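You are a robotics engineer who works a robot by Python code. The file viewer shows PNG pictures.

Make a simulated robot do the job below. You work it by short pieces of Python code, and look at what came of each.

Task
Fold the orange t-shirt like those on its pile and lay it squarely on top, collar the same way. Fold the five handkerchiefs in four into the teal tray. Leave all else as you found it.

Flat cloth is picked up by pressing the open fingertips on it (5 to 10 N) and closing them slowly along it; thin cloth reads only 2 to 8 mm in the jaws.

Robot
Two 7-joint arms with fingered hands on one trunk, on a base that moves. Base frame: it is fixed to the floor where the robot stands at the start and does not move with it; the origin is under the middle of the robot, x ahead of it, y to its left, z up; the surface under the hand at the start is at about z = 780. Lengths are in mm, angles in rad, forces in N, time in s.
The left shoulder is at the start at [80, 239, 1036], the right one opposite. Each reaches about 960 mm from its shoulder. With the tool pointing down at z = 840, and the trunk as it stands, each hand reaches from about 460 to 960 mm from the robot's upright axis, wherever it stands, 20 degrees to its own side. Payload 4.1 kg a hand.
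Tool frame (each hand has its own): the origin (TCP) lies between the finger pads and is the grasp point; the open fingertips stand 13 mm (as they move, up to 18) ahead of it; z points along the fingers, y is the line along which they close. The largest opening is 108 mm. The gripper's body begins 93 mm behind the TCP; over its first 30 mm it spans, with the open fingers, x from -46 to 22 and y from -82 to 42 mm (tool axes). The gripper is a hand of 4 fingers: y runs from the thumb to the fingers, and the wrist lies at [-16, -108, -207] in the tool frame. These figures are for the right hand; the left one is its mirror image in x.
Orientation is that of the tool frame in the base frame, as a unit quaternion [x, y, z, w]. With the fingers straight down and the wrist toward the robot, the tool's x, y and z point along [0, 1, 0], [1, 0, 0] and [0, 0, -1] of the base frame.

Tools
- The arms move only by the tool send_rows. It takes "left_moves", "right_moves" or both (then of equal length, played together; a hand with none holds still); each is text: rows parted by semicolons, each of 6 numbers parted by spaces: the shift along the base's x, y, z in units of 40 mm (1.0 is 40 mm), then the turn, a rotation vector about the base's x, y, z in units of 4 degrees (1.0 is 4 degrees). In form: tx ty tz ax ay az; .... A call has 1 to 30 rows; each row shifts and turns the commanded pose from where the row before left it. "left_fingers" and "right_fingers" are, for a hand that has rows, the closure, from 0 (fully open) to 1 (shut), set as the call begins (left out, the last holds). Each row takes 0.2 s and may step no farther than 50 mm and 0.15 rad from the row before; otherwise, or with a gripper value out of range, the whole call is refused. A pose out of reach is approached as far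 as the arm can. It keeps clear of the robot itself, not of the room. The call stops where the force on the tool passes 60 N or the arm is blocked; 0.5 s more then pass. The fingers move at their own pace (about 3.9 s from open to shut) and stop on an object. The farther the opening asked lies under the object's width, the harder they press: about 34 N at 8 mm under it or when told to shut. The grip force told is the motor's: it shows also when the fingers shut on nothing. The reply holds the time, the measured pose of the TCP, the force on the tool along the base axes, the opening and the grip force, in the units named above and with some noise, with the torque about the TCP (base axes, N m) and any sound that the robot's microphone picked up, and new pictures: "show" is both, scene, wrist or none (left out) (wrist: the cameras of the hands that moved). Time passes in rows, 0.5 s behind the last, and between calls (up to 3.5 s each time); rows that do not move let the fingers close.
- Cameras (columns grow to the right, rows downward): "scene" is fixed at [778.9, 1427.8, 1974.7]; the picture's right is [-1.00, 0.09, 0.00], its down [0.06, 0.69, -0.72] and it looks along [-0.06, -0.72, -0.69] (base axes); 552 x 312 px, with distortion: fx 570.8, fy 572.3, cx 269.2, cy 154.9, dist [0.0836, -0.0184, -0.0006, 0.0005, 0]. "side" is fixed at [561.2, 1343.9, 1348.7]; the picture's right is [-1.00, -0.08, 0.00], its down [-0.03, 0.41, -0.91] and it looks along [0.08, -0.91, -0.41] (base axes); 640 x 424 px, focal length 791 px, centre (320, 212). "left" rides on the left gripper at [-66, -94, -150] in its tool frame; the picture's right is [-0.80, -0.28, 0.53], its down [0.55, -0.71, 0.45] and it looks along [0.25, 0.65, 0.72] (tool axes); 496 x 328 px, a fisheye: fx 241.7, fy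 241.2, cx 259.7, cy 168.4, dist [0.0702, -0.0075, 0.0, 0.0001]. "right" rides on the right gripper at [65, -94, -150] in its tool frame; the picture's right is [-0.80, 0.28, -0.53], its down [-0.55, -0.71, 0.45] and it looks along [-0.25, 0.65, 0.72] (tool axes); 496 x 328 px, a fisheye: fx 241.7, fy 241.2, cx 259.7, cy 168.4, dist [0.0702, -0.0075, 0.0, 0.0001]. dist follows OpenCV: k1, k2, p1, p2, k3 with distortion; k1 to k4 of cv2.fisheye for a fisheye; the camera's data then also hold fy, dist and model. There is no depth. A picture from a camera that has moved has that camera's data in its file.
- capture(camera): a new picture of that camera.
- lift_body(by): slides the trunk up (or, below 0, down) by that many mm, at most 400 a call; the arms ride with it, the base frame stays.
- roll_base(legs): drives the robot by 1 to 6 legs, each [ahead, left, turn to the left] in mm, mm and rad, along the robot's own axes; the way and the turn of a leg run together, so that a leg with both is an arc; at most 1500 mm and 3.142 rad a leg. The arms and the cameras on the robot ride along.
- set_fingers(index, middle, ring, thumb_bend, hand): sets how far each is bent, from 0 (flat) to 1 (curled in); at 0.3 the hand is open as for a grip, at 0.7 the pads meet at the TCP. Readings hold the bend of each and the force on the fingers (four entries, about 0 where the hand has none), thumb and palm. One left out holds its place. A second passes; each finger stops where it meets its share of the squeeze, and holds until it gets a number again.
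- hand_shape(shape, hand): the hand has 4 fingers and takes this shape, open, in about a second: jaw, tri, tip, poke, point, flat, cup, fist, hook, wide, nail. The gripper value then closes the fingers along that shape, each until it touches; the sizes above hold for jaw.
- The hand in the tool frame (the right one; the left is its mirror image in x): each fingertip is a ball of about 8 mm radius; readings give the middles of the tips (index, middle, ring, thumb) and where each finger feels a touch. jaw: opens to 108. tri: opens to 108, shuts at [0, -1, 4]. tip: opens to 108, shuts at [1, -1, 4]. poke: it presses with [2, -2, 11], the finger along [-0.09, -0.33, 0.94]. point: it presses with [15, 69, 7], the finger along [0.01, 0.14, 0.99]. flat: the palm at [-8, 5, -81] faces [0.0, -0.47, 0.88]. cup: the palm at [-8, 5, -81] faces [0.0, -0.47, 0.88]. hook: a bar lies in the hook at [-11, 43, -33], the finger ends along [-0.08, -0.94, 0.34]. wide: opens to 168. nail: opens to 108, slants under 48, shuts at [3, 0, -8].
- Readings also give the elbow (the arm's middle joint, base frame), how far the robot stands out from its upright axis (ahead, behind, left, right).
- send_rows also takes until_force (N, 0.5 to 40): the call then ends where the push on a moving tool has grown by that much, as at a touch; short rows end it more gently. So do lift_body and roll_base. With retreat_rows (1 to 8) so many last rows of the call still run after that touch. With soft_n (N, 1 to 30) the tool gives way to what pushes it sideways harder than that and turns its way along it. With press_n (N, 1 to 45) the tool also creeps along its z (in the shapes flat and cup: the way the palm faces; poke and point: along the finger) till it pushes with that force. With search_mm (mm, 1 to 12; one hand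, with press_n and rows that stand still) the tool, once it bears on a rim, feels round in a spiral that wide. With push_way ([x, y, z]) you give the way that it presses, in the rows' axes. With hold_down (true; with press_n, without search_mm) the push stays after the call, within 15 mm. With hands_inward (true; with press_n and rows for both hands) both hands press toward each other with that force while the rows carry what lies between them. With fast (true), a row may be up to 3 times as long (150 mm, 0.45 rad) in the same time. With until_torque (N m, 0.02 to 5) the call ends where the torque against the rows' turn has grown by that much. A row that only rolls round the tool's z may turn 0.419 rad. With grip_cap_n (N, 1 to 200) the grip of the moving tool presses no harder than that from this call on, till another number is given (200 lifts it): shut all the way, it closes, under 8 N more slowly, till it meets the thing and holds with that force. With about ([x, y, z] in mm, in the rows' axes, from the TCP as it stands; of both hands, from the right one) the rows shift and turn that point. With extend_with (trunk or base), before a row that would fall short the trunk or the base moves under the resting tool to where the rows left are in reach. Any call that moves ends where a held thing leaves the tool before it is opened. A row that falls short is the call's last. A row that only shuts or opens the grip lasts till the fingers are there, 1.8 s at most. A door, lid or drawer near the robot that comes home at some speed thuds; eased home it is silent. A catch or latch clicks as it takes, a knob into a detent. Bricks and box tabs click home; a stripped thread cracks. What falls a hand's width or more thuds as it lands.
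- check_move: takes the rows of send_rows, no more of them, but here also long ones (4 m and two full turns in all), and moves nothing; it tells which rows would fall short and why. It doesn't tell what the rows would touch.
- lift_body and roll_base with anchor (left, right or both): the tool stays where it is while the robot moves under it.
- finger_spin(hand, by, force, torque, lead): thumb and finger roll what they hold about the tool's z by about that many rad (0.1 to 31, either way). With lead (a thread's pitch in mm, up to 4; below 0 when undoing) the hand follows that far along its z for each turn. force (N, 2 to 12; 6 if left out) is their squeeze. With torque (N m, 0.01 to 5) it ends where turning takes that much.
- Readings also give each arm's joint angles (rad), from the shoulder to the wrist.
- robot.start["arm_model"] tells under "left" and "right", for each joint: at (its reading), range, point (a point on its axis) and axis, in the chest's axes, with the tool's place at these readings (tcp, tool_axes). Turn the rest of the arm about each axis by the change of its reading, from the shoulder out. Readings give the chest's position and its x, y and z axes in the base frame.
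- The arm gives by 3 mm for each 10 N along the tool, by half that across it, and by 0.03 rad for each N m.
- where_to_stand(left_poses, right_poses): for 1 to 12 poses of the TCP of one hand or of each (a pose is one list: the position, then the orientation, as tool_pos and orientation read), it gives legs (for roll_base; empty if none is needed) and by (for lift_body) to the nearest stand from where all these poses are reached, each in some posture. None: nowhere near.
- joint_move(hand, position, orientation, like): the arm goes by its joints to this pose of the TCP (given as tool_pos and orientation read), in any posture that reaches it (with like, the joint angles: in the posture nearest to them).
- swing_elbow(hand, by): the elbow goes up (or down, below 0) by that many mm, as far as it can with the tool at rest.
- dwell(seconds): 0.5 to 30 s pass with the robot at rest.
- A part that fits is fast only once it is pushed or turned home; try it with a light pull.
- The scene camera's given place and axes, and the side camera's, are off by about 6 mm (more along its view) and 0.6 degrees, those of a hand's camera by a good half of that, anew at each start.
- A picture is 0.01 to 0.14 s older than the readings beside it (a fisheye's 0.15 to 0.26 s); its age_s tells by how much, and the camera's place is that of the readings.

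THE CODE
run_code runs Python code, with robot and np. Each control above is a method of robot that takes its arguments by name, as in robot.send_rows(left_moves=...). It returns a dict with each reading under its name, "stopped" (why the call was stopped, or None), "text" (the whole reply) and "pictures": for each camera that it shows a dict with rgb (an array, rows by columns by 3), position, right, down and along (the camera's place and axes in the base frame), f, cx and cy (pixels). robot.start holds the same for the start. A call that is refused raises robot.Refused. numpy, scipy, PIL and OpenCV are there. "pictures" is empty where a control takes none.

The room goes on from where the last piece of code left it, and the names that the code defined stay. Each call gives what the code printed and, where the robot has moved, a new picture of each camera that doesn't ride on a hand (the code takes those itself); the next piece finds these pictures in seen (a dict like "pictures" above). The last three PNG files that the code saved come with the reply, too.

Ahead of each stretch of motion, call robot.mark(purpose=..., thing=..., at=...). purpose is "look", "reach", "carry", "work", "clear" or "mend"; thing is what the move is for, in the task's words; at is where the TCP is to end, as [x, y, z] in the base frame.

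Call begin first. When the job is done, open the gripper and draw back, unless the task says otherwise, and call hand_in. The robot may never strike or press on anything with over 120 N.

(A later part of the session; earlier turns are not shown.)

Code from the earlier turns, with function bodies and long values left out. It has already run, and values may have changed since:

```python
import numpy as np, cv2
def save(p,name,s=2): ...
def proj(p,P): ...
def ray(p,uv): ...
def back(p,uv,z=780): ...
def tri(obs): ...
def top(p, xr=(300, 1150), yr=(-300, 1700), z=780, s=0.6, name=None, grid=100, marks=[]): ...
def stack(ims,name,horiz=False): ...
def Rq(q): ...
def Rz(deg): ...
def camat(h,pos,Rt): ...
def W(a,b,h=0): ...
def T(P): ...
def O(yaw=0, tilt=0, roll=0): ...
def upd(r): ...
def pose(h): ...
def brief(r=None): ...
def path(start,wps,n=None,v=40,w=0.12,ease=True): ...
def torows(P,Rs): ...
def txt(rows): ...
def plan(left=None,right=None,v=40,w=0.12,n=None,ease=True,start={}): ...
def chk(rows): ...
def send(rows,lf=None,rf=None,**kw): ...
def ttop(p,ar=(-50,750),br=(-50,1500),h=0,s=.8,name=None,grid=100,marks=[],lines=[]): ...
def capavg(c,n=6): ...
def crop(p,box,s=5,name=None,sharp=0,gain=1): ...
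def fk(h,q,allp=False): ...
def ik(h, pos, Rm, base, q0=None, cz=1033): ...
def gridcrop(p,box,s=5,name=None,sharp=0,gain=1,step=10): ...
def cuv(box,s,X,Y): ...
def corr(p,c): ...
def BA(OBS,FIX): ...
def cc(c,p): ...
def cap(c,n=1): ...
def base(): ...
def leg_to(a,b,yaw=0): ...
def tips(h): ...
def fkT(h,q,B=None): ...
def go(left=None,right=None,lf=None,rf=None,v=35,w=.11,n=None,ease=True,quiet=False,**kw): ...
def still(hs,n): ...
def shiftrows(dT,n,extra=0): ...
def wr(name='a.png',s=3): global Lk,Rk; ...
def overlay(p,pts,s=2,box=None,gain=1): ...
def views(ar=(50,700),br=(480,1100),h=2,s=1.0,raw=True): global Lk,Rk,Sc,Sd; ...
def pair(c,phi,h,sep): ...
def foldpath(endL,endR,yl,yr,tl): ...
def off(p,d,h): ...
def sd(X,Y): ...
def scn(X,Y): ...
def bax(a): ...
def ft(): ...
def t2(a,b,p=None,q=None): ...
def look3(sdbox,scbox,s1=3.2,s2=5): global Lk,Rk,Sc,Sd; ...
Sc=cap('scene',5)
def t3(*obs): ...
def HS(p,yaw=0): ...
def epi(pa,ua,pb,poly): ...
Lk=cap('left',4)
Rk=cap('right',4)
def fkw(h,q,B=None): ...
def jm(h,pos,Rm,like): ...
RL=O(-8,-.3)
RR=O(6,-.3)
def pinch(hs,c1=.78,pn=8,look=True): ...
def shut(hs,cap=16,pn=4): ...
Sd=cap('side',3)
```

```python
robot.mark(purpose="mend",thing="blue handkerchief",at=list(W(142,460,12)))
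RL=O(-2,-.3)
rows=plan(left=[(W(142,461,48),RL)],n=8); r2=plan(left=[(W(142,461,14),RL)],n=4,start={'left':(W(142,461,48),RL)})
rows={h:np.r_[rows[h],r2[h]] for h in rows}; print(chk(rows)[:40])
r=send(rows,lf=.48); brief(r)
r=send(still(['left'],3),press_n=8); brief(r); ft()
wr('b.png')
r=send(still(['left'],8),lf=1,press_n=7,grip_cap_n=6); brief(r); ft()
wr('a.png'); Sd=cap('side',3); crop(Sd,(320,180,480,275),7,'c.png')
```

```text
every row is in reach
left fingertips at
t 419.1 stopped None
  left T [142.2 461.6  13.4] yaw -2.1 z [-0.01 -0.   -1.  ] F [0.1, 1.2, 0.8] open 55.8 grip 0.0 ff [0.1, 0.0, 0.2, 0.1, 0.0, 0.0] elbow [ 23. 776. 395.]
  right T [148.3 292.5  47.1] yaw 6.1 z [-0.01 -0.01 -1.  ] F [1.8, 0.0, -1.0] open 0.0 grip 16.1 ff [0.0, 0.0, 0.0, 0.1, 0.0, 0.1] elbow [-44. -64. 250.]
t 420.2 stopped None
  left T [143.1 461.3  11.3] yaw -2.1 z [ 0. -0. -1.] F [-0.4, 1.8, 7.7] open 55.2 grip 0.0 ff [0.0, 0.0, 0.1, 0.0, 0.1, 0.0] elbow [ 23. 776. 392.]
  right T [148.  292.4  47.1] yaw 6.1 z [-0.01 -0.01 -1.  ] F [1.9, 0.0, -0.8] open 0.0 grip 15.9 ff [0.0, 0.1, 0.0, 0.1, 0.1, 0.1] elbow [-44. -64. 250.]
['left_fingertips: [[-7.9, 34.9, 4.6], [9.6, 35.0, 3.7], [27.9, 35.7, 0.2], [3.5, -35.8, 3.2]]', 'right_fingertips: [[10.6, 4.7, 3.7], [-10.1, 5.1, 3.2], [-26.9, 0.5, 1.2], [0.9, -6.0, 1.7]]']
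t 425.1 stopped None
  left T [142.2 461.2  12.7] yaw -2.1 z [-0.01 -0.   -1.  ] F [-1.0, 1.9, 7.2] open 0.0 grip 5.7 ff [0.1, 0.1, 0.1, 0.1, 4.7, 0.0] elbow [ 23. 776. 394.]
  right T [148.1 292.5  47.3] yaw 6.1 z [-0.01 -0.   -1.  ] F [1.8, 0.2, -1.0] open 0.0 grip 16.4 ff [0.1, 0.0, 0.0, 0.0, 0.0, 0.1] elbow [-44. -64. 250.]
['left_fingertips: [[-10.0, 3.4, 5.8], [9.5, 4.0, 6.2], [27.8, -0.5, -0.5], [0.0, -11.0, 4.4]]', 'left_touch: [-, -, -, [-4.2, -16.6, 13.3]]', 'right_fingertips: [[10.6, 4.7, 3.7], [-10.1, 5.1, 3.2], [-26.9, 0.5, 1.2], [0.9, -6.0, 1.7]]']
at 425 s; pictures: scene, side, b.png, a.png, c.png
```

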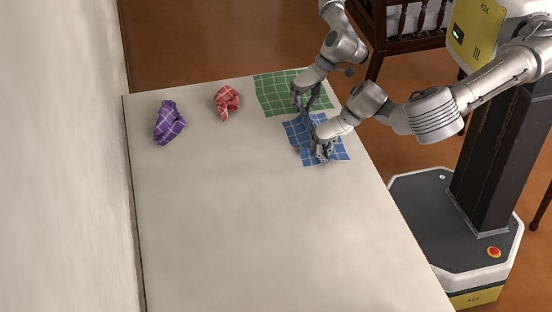

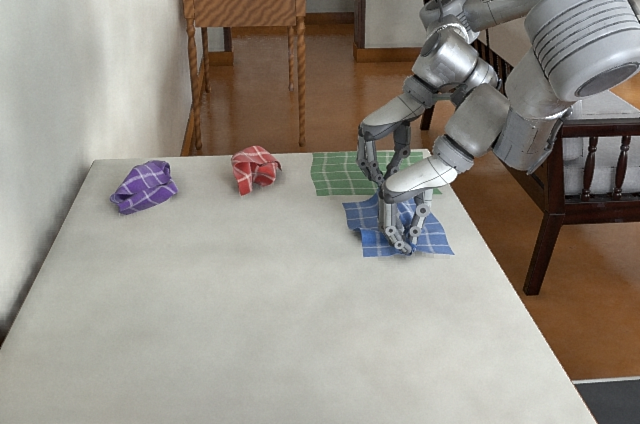

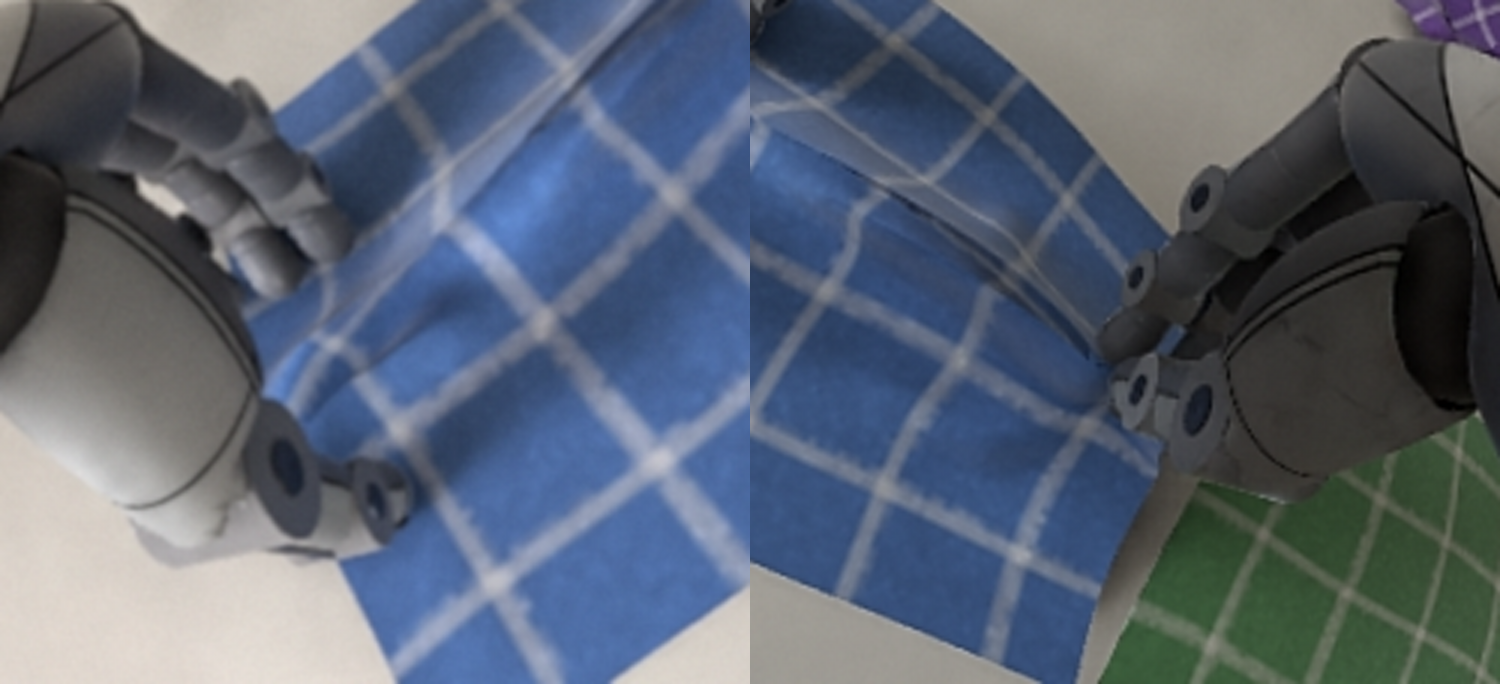

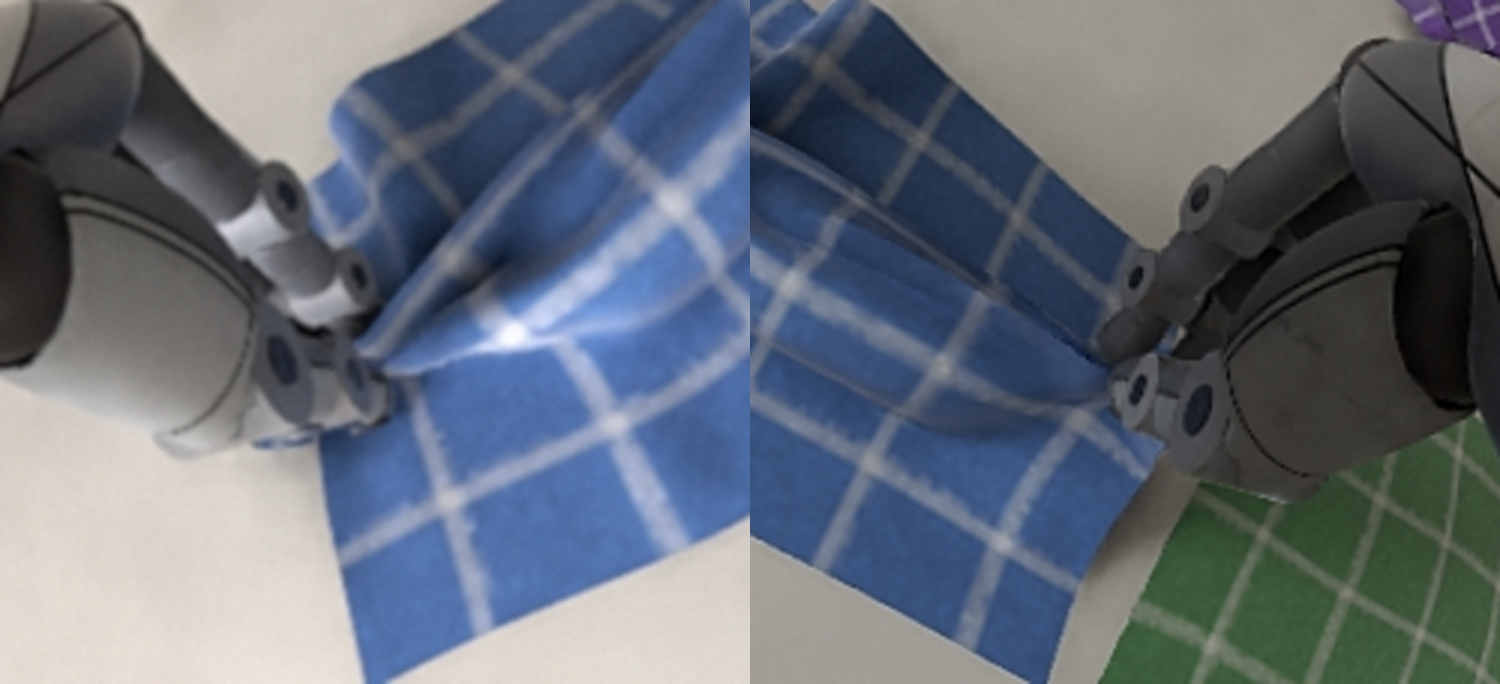

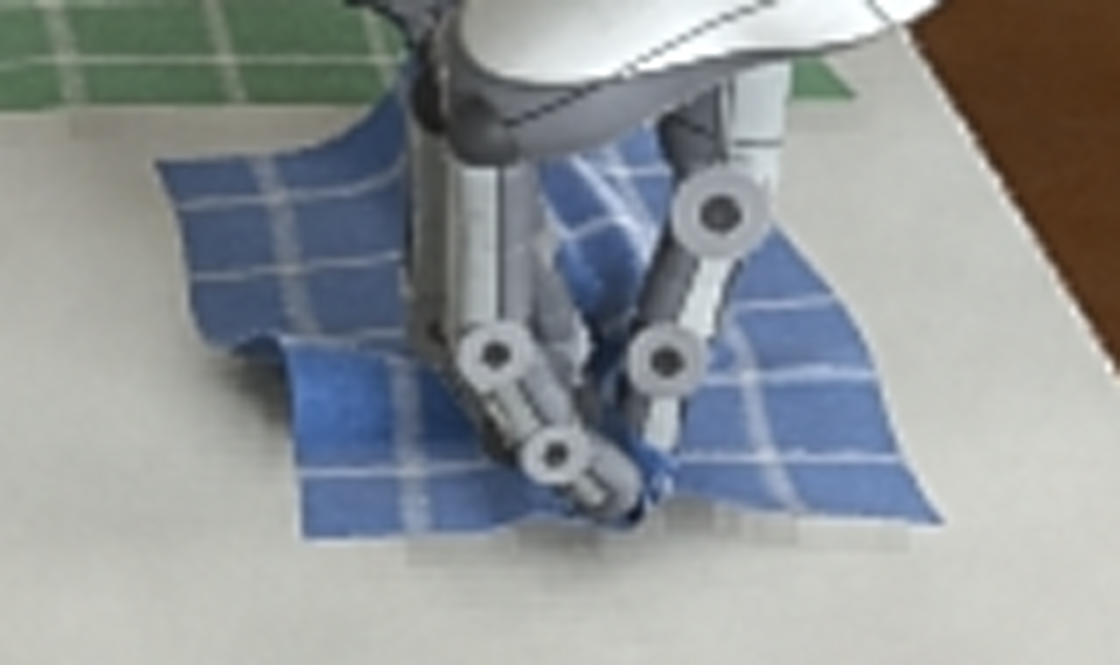

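```python
robot.mark(purpose="work",thing="blue handkerchief",at=list(W(300,466,20)))
go([(W(143,463,45),RL),(W(145,468,118),O(-4,0))],[(W(148,292,60),RR),(W(146,291,124),O(4,0))],lf=1,rf=1,v=18,grip_cap_n=16); ft()
look3((300,120,500,290),(250,80,380,190),4,6)
```

```text
7 rows
t 427.0 stopped None
  left T [145.2 467.7 115.9] yaw -3.6 z [-0. -0. -1.] F [2.9, -2.1, -2.4] open 0.0 grip 16.3 ff [0.0, 0.1, 0.1, 0.1, 0.0, 0.1] elbow [  6. 795. 477.]
  right T [146.3 291.9 124.6] yaw 4.4 z [ 0.  0. -1.] F [0.8, 3.0, -1.7] open 0.0 grip 16.1 ff [0.0, 0.0, 0.0, 0.0, 0.0, 0.0] elbow [-28. -65. 289.]
['left_fingertips: [[-11.1, 2.2, 3.9], [8.7, 3.0, 5.4], [27.8, -0.5, -0.5], [-1.0, -10.3, 5.1]]', 'right_fingertips: [[9.7, 5.9, 3.7], [-10.1, 5.1, 3.2], [-26.9, 0.5, 1.2], [0.9, -6.0, 1.7]]']
at 427 s; pictures: scene, side, a.png, c.png
```

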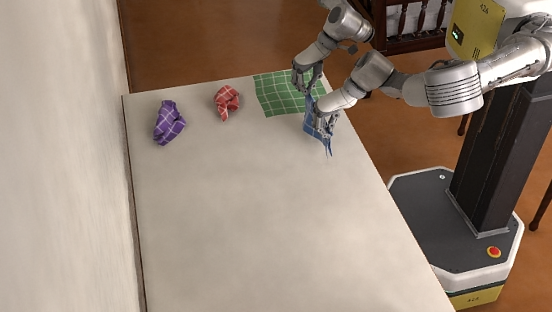

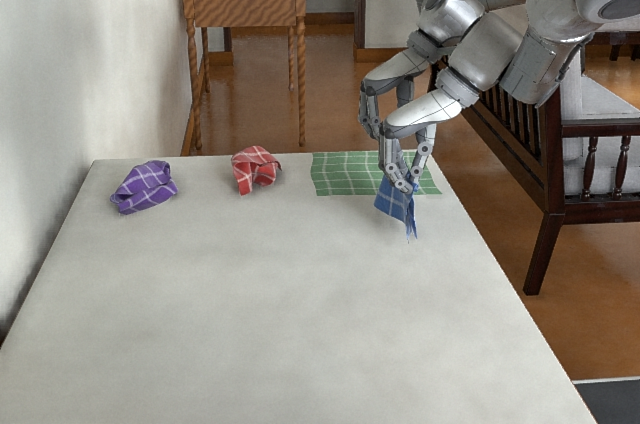

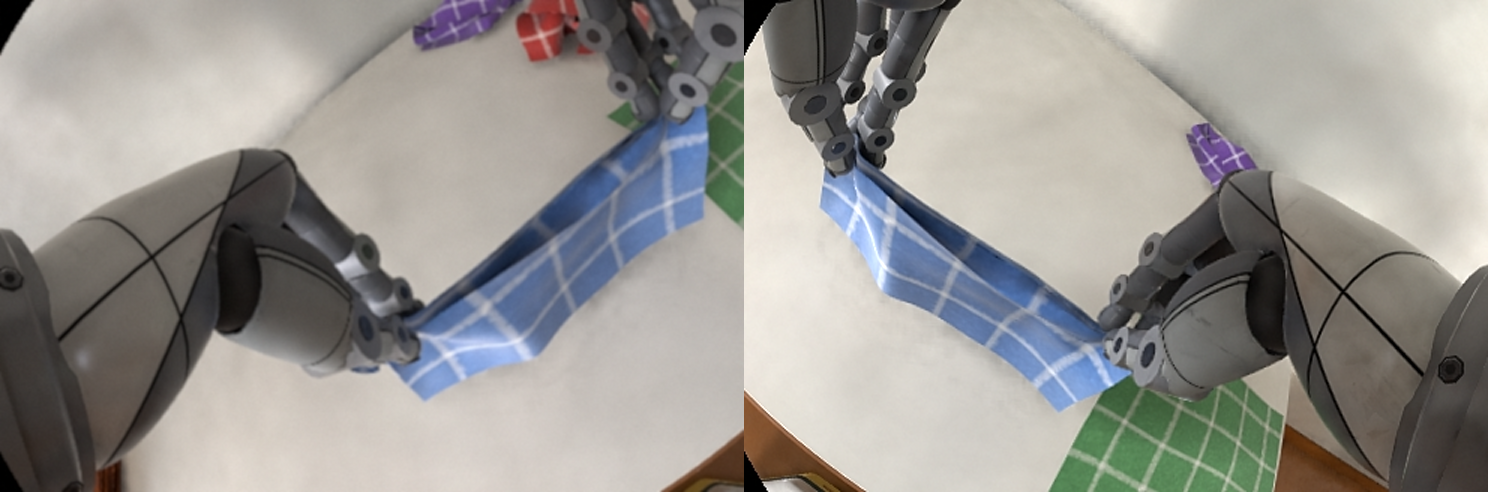

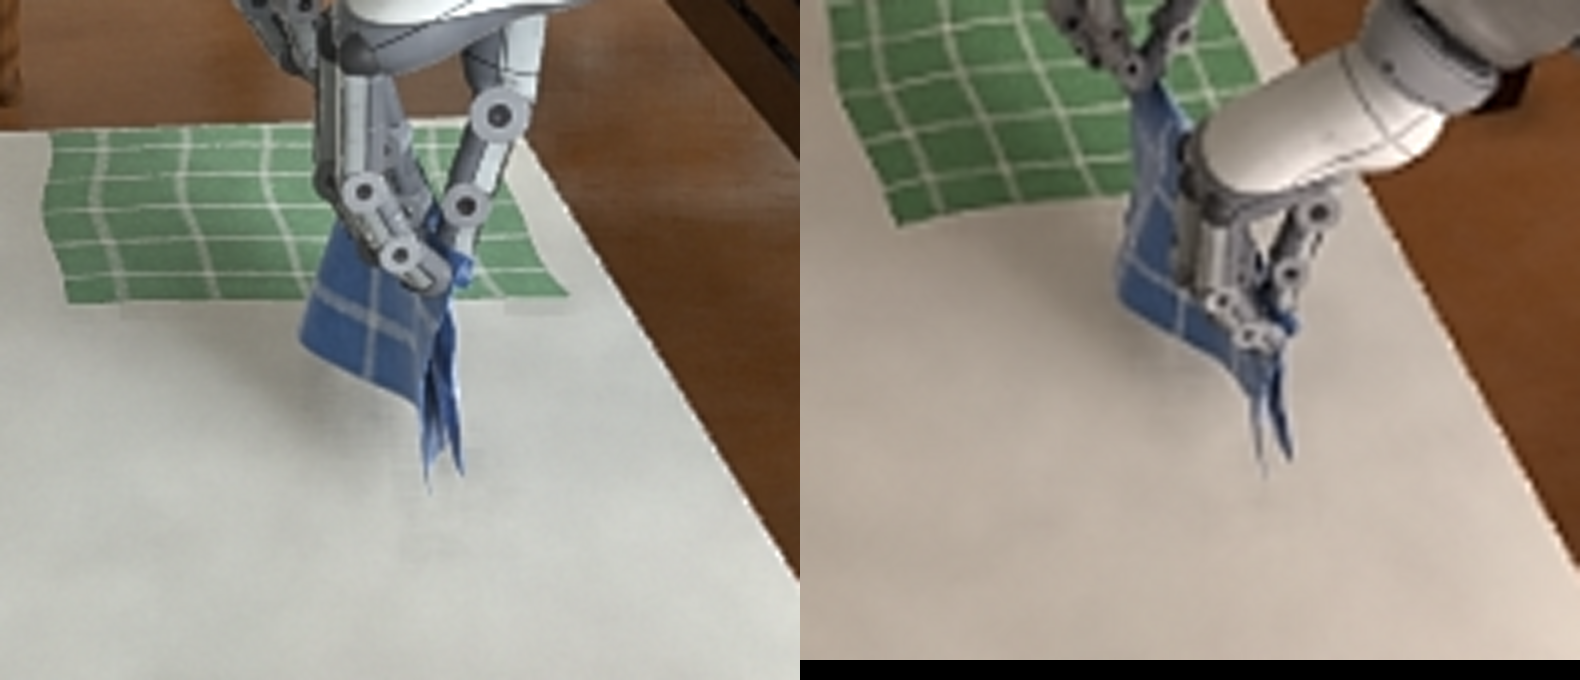

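```python
def s4(X,Y): return (300+X/4,120+Y/4)
def c6(X,Y): return (250+(X-800)/6,80+Y/6)
print('farL',t3((Sd,s4(430,493)),(Sc,c6(1265,478))))
print('nearL',t3((Sd,s4(463,476)),(Sc,c6(1291,463))), t3((Lk,(423/1.5,402/1.5)),(Rk,((821-744)/1.5,207/1.5))))
print('farR',t3((Sd,s4(297,338)),(Sc,c6(1117,300))))
print('nearR',t3((Lk,(703/1.5,219/1.5)),(Sd,s4(450,330))) , t3((Lk,(703/1.5,219/1.5)),(Rk,((1059-744)/1.5,413/1.5))))
Lk=cap('left',4);Rk=cap('right',4)
stack([crop(Lk,(250,60,490,280),3.3,gain=1.3),crop(Rk,(40,80,280,300),3.3,gain=1.6)],'a.png',True)
```

```text
farL ([142.9, 501.7, 29.4], [0.4, 0.4])
nearL ([130.3, 501.3, 35.9], [0.6, 0.6]) ([134.6, 504.2, 23.3], [0.1, 0.1])
farR ([174.6, 365.6, 34.6], [0.9, 0.9])
nearR ([108.0, 278.2, 9.6], [19.7, 19.7]) ([119.1, 277.5, 30.4], [1.2, 1.2])
at 428 s; pictures: a.png
```

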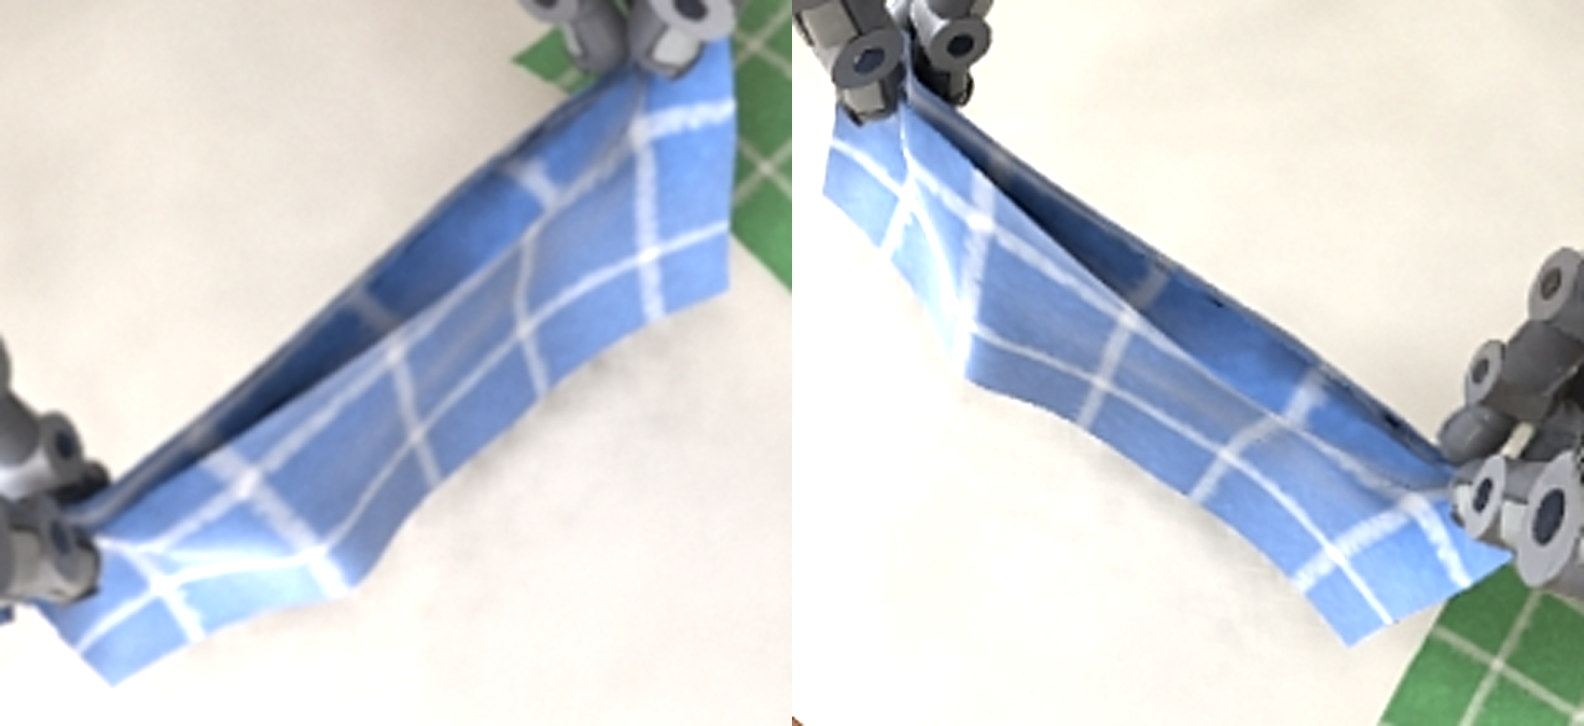

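```python
pts=[(152,0),(185,-12),(235,-24),(275,-45),(305,-68)]
L=[(W(a,465,88+d),O(-5,-8*(a-152)/153)) for a,d in pts]; R=[(W(a,292,93+d*1.05),O(5,-8*(a-152)/153)) for a,d in pts]
go(L,R,v=20); ft()
views((130,400),(230,560),2,1.6)
crop(Sd,(250,170,450,290),5,'c.png')
```

```text
12 rows
t 430.4 stopped None
  left T [305.3 465.   18.5] yaw -5.5 z [-0.13  0.01 -0.99] F [0.8, 0.9, -0.3] open 0.0 grip 16.1 ff [0.0, 0.0, 0.0, 0.1, 0.0, 0.0] elbow [ 42. 720. 419.]
  right T [304.7 291.2  20.7] yaw 4.8 z [-0.14 -0.01 -0.99] F [0.6, 2.6, -0.3] open 0.0 grip 16.3 ff [0.0, 0.1, 0.0, 0.0, 0.0, 0.0] elbow [  6.   5. 271.]
['left_fingertips: [[-11.1, 2.2, 3.9], [8.2, 3.8, 4.9], [27.8, -0.5, -0.5], [-1.0, -10.3, 5.1]]', 'right_fingertips: [[9.7, 5.9, 3.7], [-10.1, 5.1, 3.2], [-26.9, 0.5, 1.2], [2.3, -4.8, 2.4]]']
at 431 s; pictures: scene, side, a.png, b.png, c.png
```

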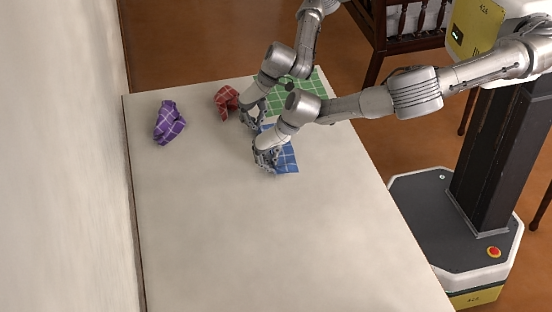

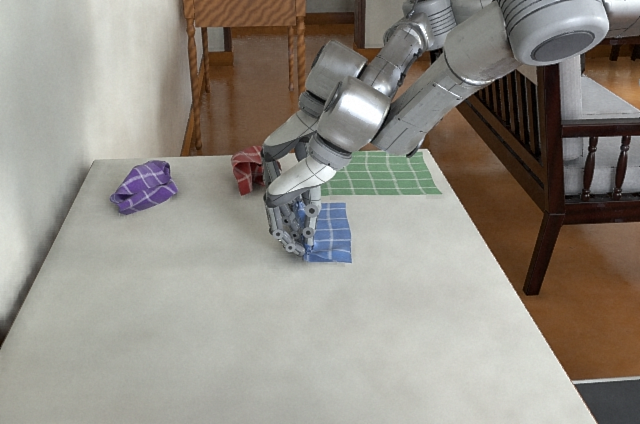

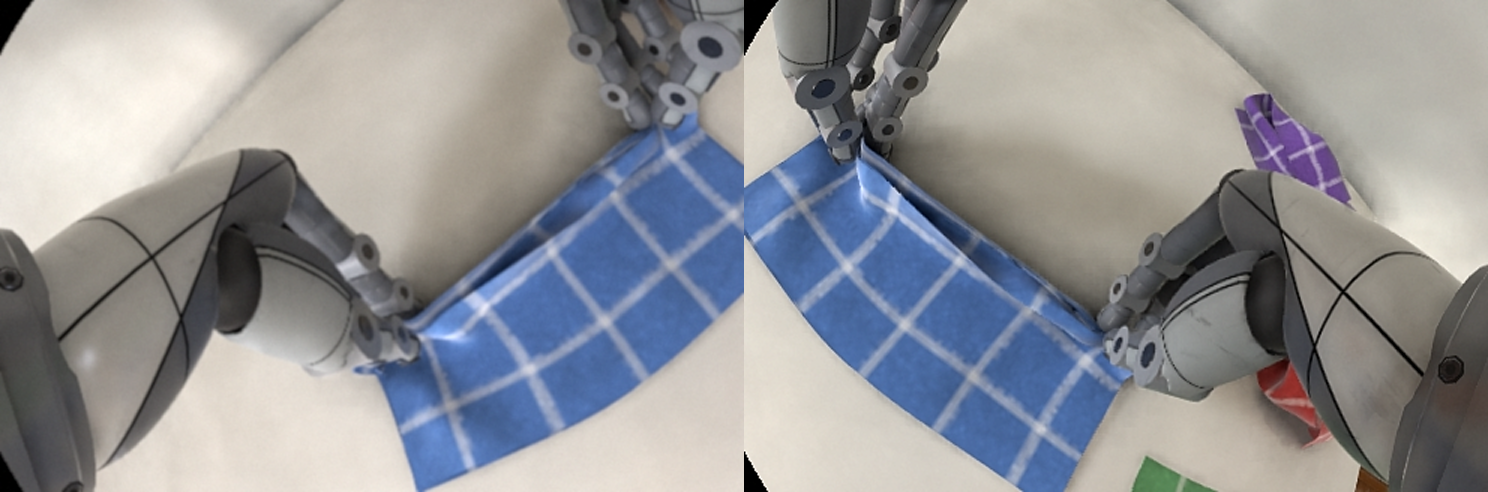

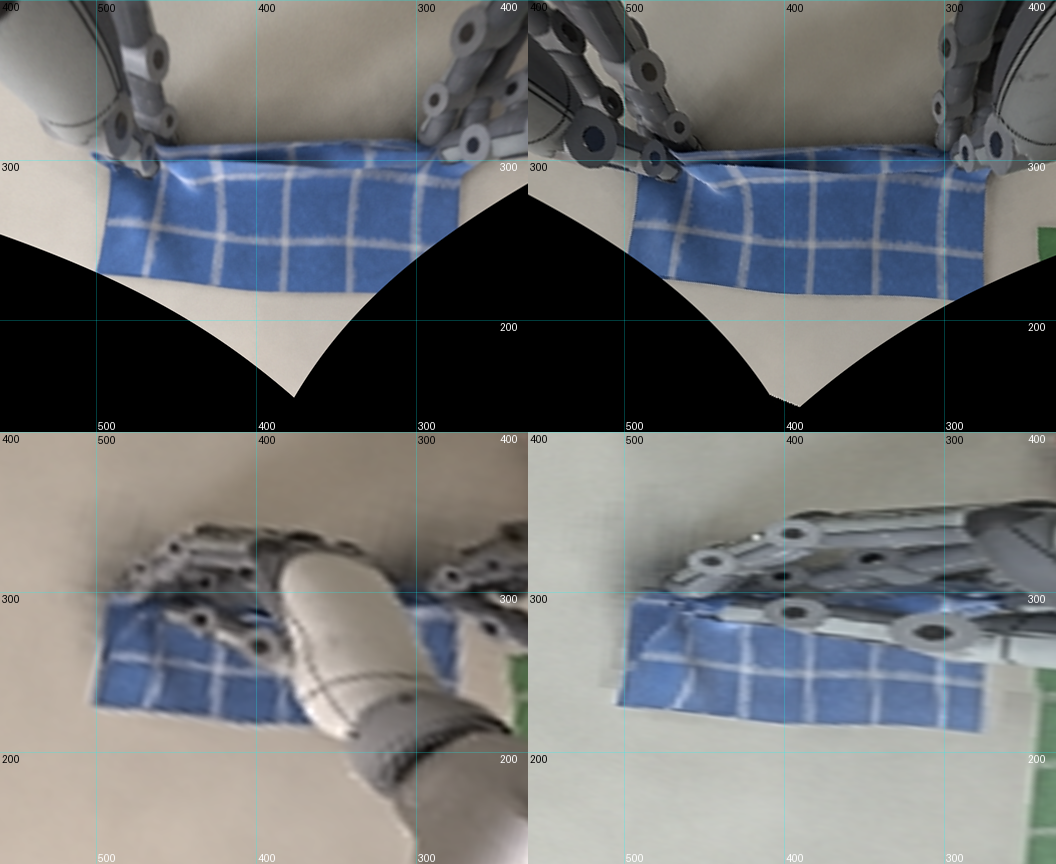

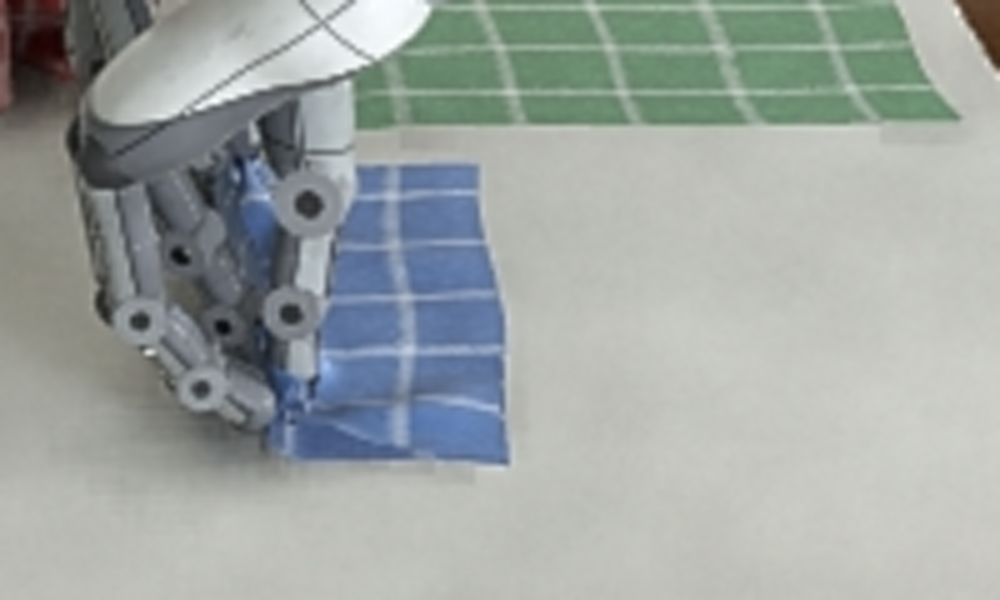

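```python
brief()
```

```text
t 430.4 stopped None
  left T [305.3 465.   18.5] yaw -5.5 z [-0.13  0.01 -0.99] F [0.8, 0.9, -0.3] open 0.0 grip 16.1 ff [0.0, 0.0, 0.0, 0.1, 0.0, 0.0] elbow [ 42. 720. 419.]
  right T [304.7 291.2  20.7] yaw 4.8 z [-0.14 -0.01 -0.99] F [0.6, 2.6, -0.3] open 0.0 grip 16.3 ff [0.0, 0.1, 0.0, 0.0, 0.0, 0.0] elbow [  6.   5. 271.]
at 431 s; pictures: none, as the robot has not moved
```

```python
views(ar=(0,700),br=(0,650),h=2,s=1.0)
```

```text
at 431 s; pictures: a.png, b.png
```

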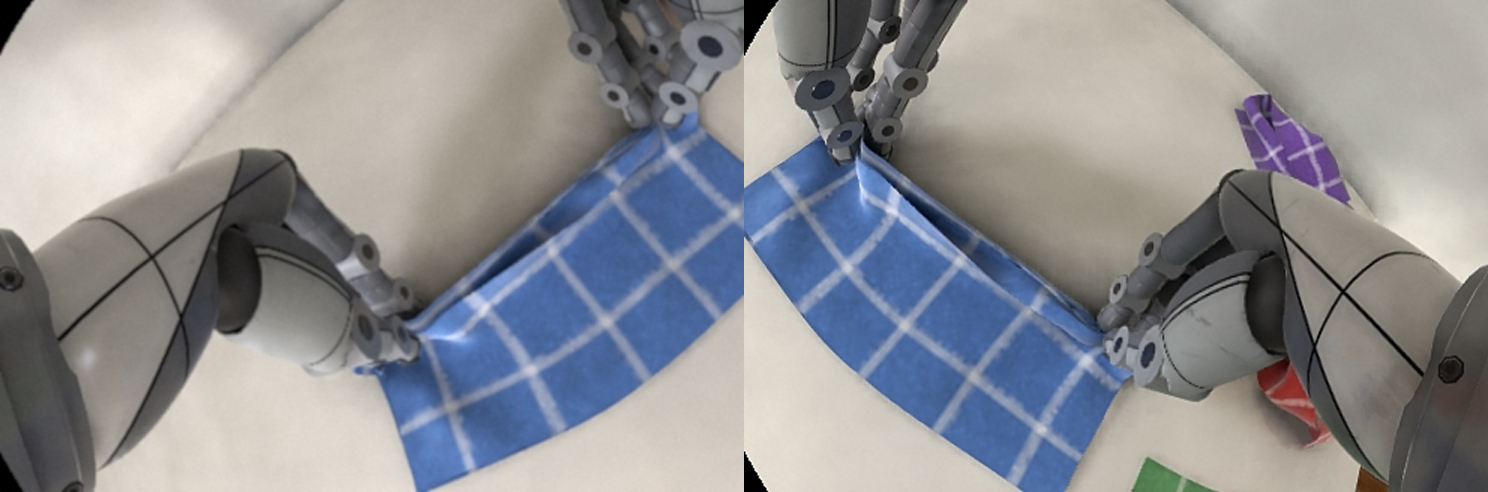

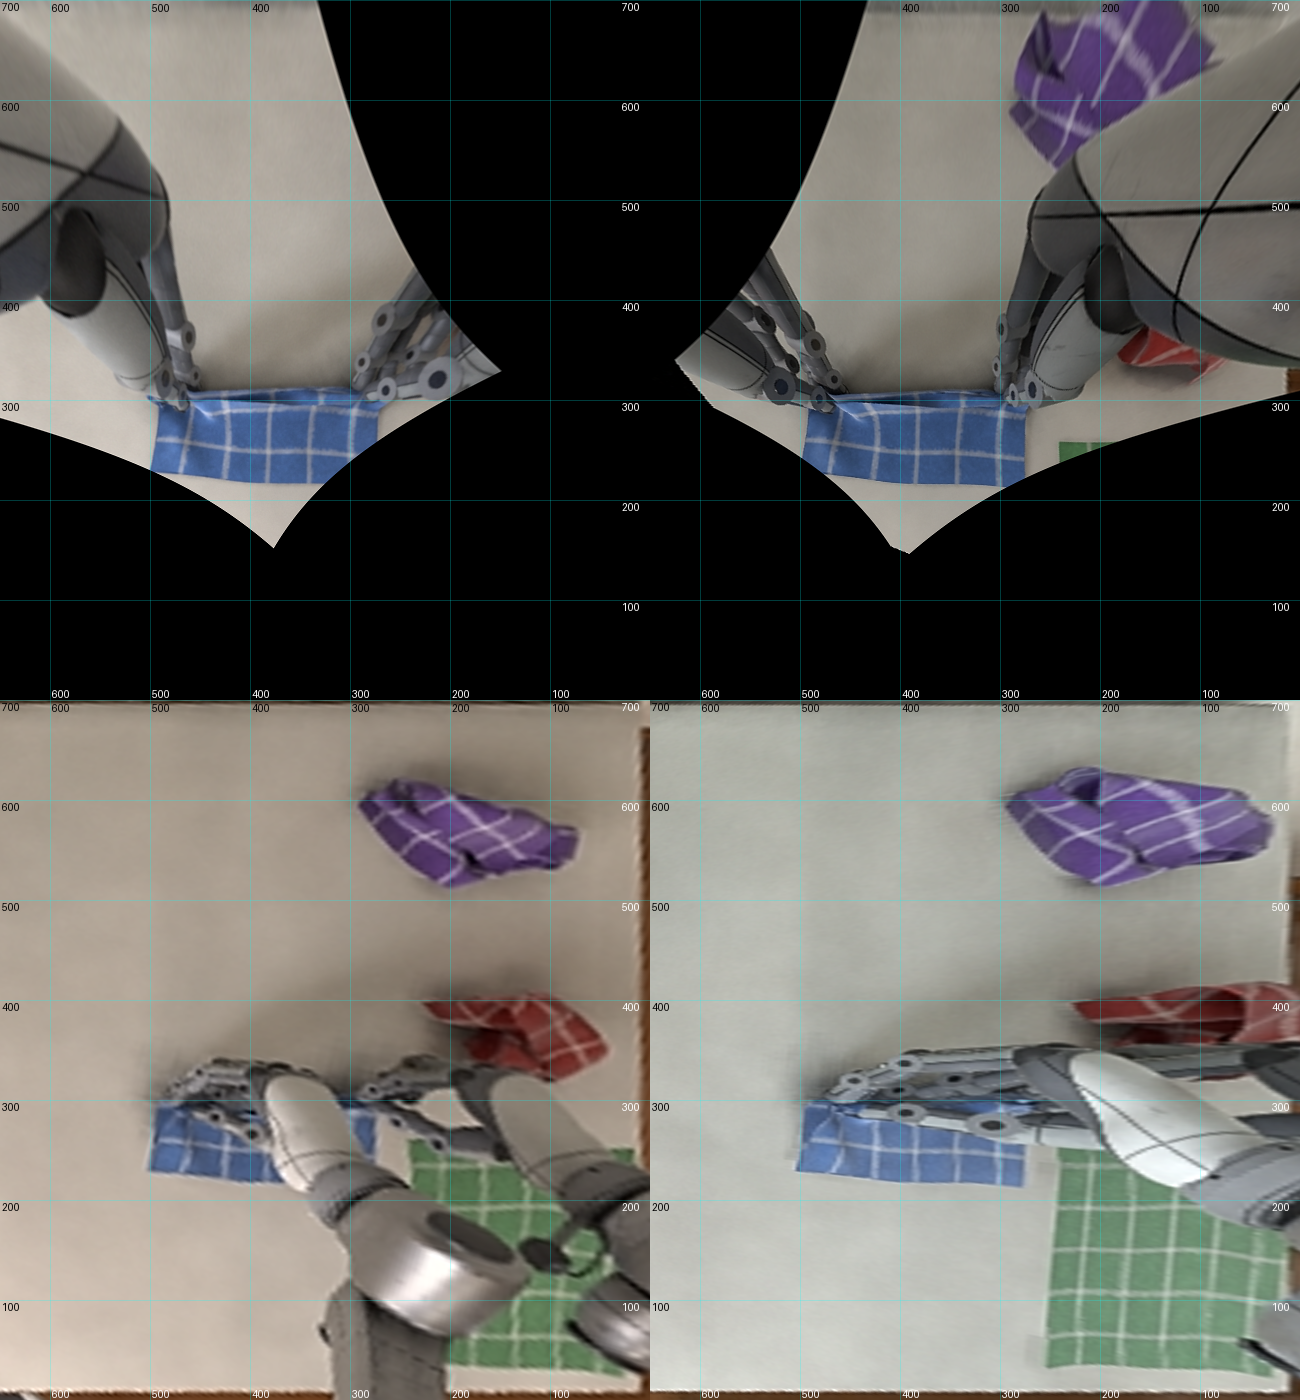

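```python
robot.mark(purpose='clear',thing='blue handkerchief',at=W(350,465,70).tolist())
go(left=[(W(350,465,18),O(-5.5,-8))],right=[(W(345,291,19),O(5,-8))],lf=.6,rf=.6,n=9,ease=False)
wr('c.png')
go(left=[(W(352,468,75),O(-20,-4))],right=[(W(345,288,75),O(5,-4))],n=4)
views(ar=(100,500),br=(150,600),h=2,s=1.5)
```

```text
9 rows
t 433.4 stopped None
  left T [350.2 465.2  17.2] yaw -5.5 z [-0.13  0.01 -0.99] F [-0.4, 1.4, -0.3] open 43.5 grip 0.1 ff [0.0, 0.0, 0.0, 0.0, 0.0, 0.0] elbow [ 48. 695. 407.]
  right T [345.7 290.7  19. ] yaw 4.7 z [-0.14 -0.01 -0.99] F [0.1, 0.2, -2.3] open 44.0 grip 0.1 ff [0.0, 0.0, 0.0, 0.1, 0.1, 0.0] elbow [ 18.  31. 274.]
4 rows
t 435.3 stopped None
  left T [351.1 467.8  75. ] yaw -19.5 z [-0.07  0.03 -1.  ] F [0.6, 0.7, -0.6] open 43.5 grip 0.0 ff [0.0, 0.0, 0.1, 0.0, 0.0, 0.0] elbow [ 39. 723. 449.]
  right T [344.3 287.9  74.7] yaw 5.2 z [-0.07 -0.   -1.  ] F [1.4, 0.5, -0.9] open 44.0 grip 0.1 ff [0.0, 0.1, 0.0, 0.0, 0.0, 0.0] elbow [ 16.  10. 296.]
at 435 s; pictures: scene, side, c.png, a.png, b.png
```

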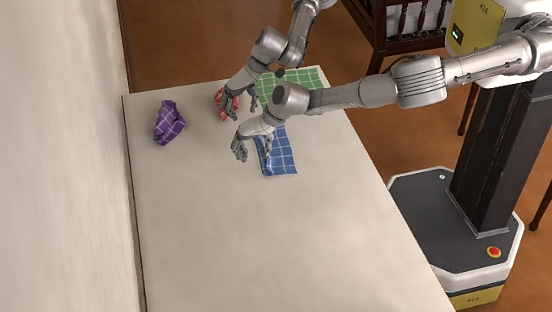

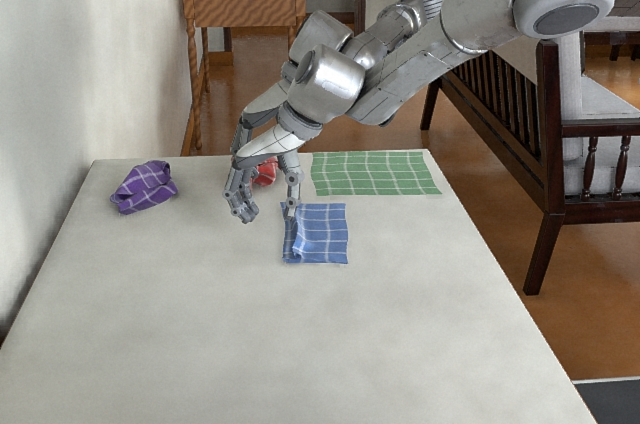

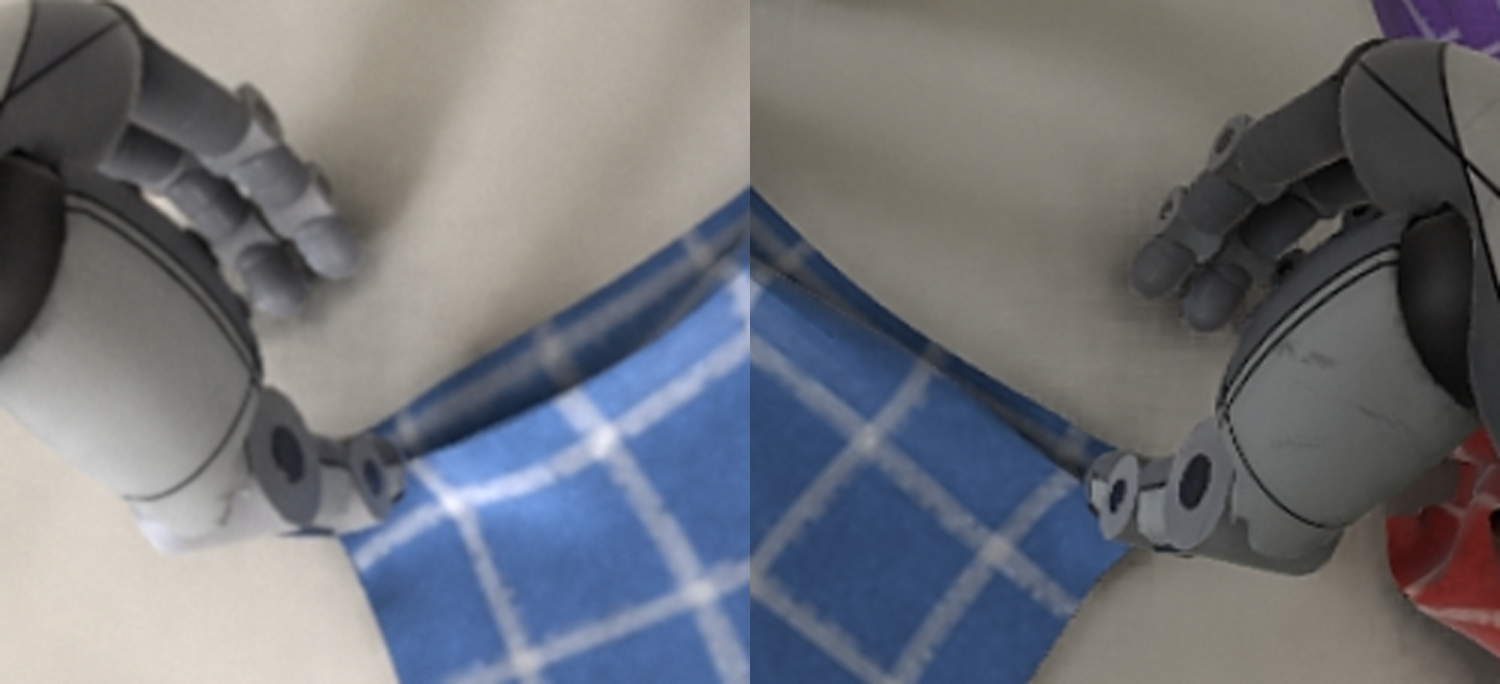

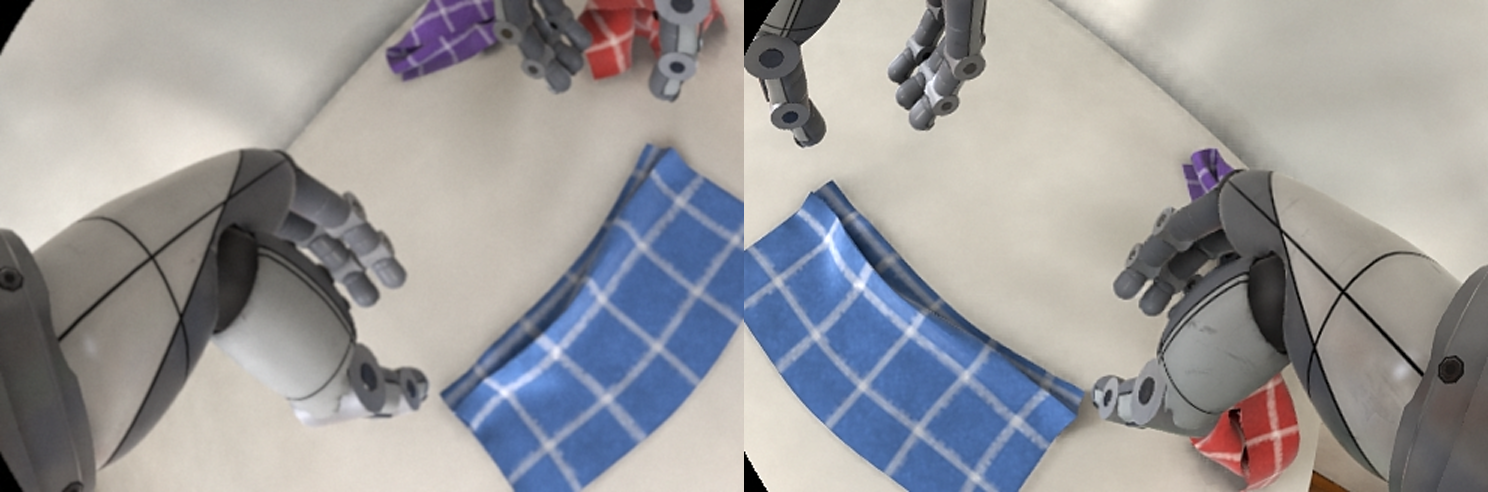

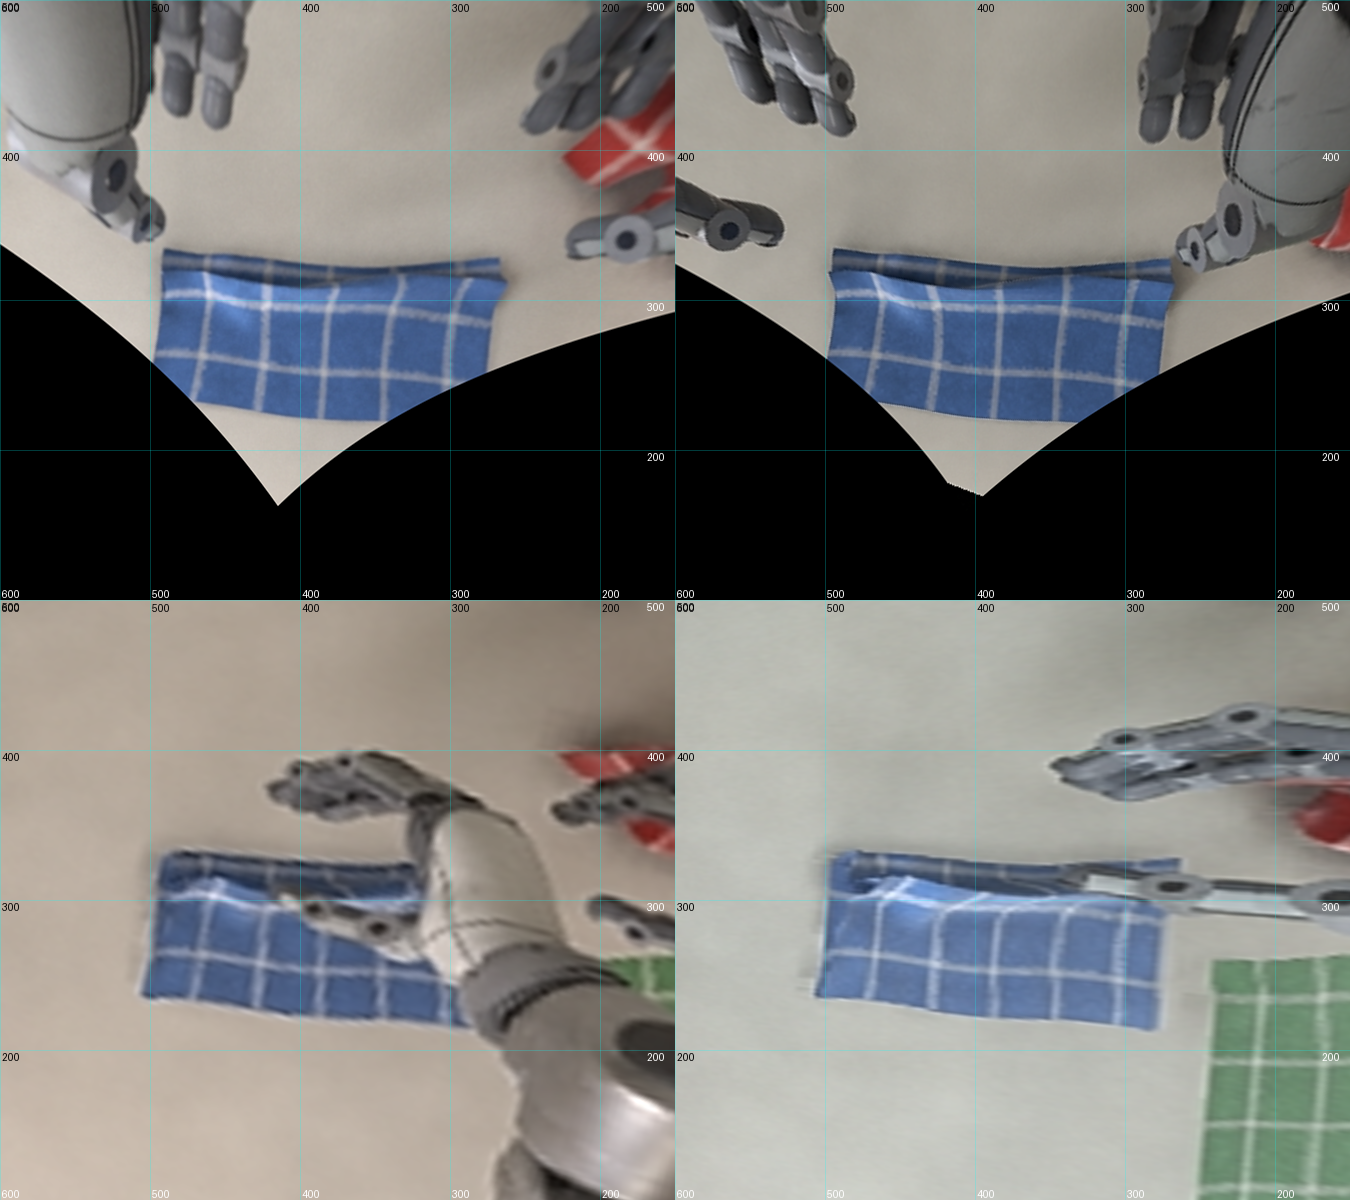

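```python
Sd=cap('side',6);Sc=cap('scene',6)
stack([gridcrop(Sd,(265,190,365,275),7,sharp=.6),gridcrop(Sc,(235,115,310,185),8,sharp=.6)],'c.png',True)
stack([gridcrop(Lk,(280,80,496,328),3.2,sharp=.5),gridcrop(Rk,(0,100,250,328),3.2,sharp=.5,gain=1.2)],'a.png',True)
```

```text
at 435 s; pictures: c.png, a.png
```

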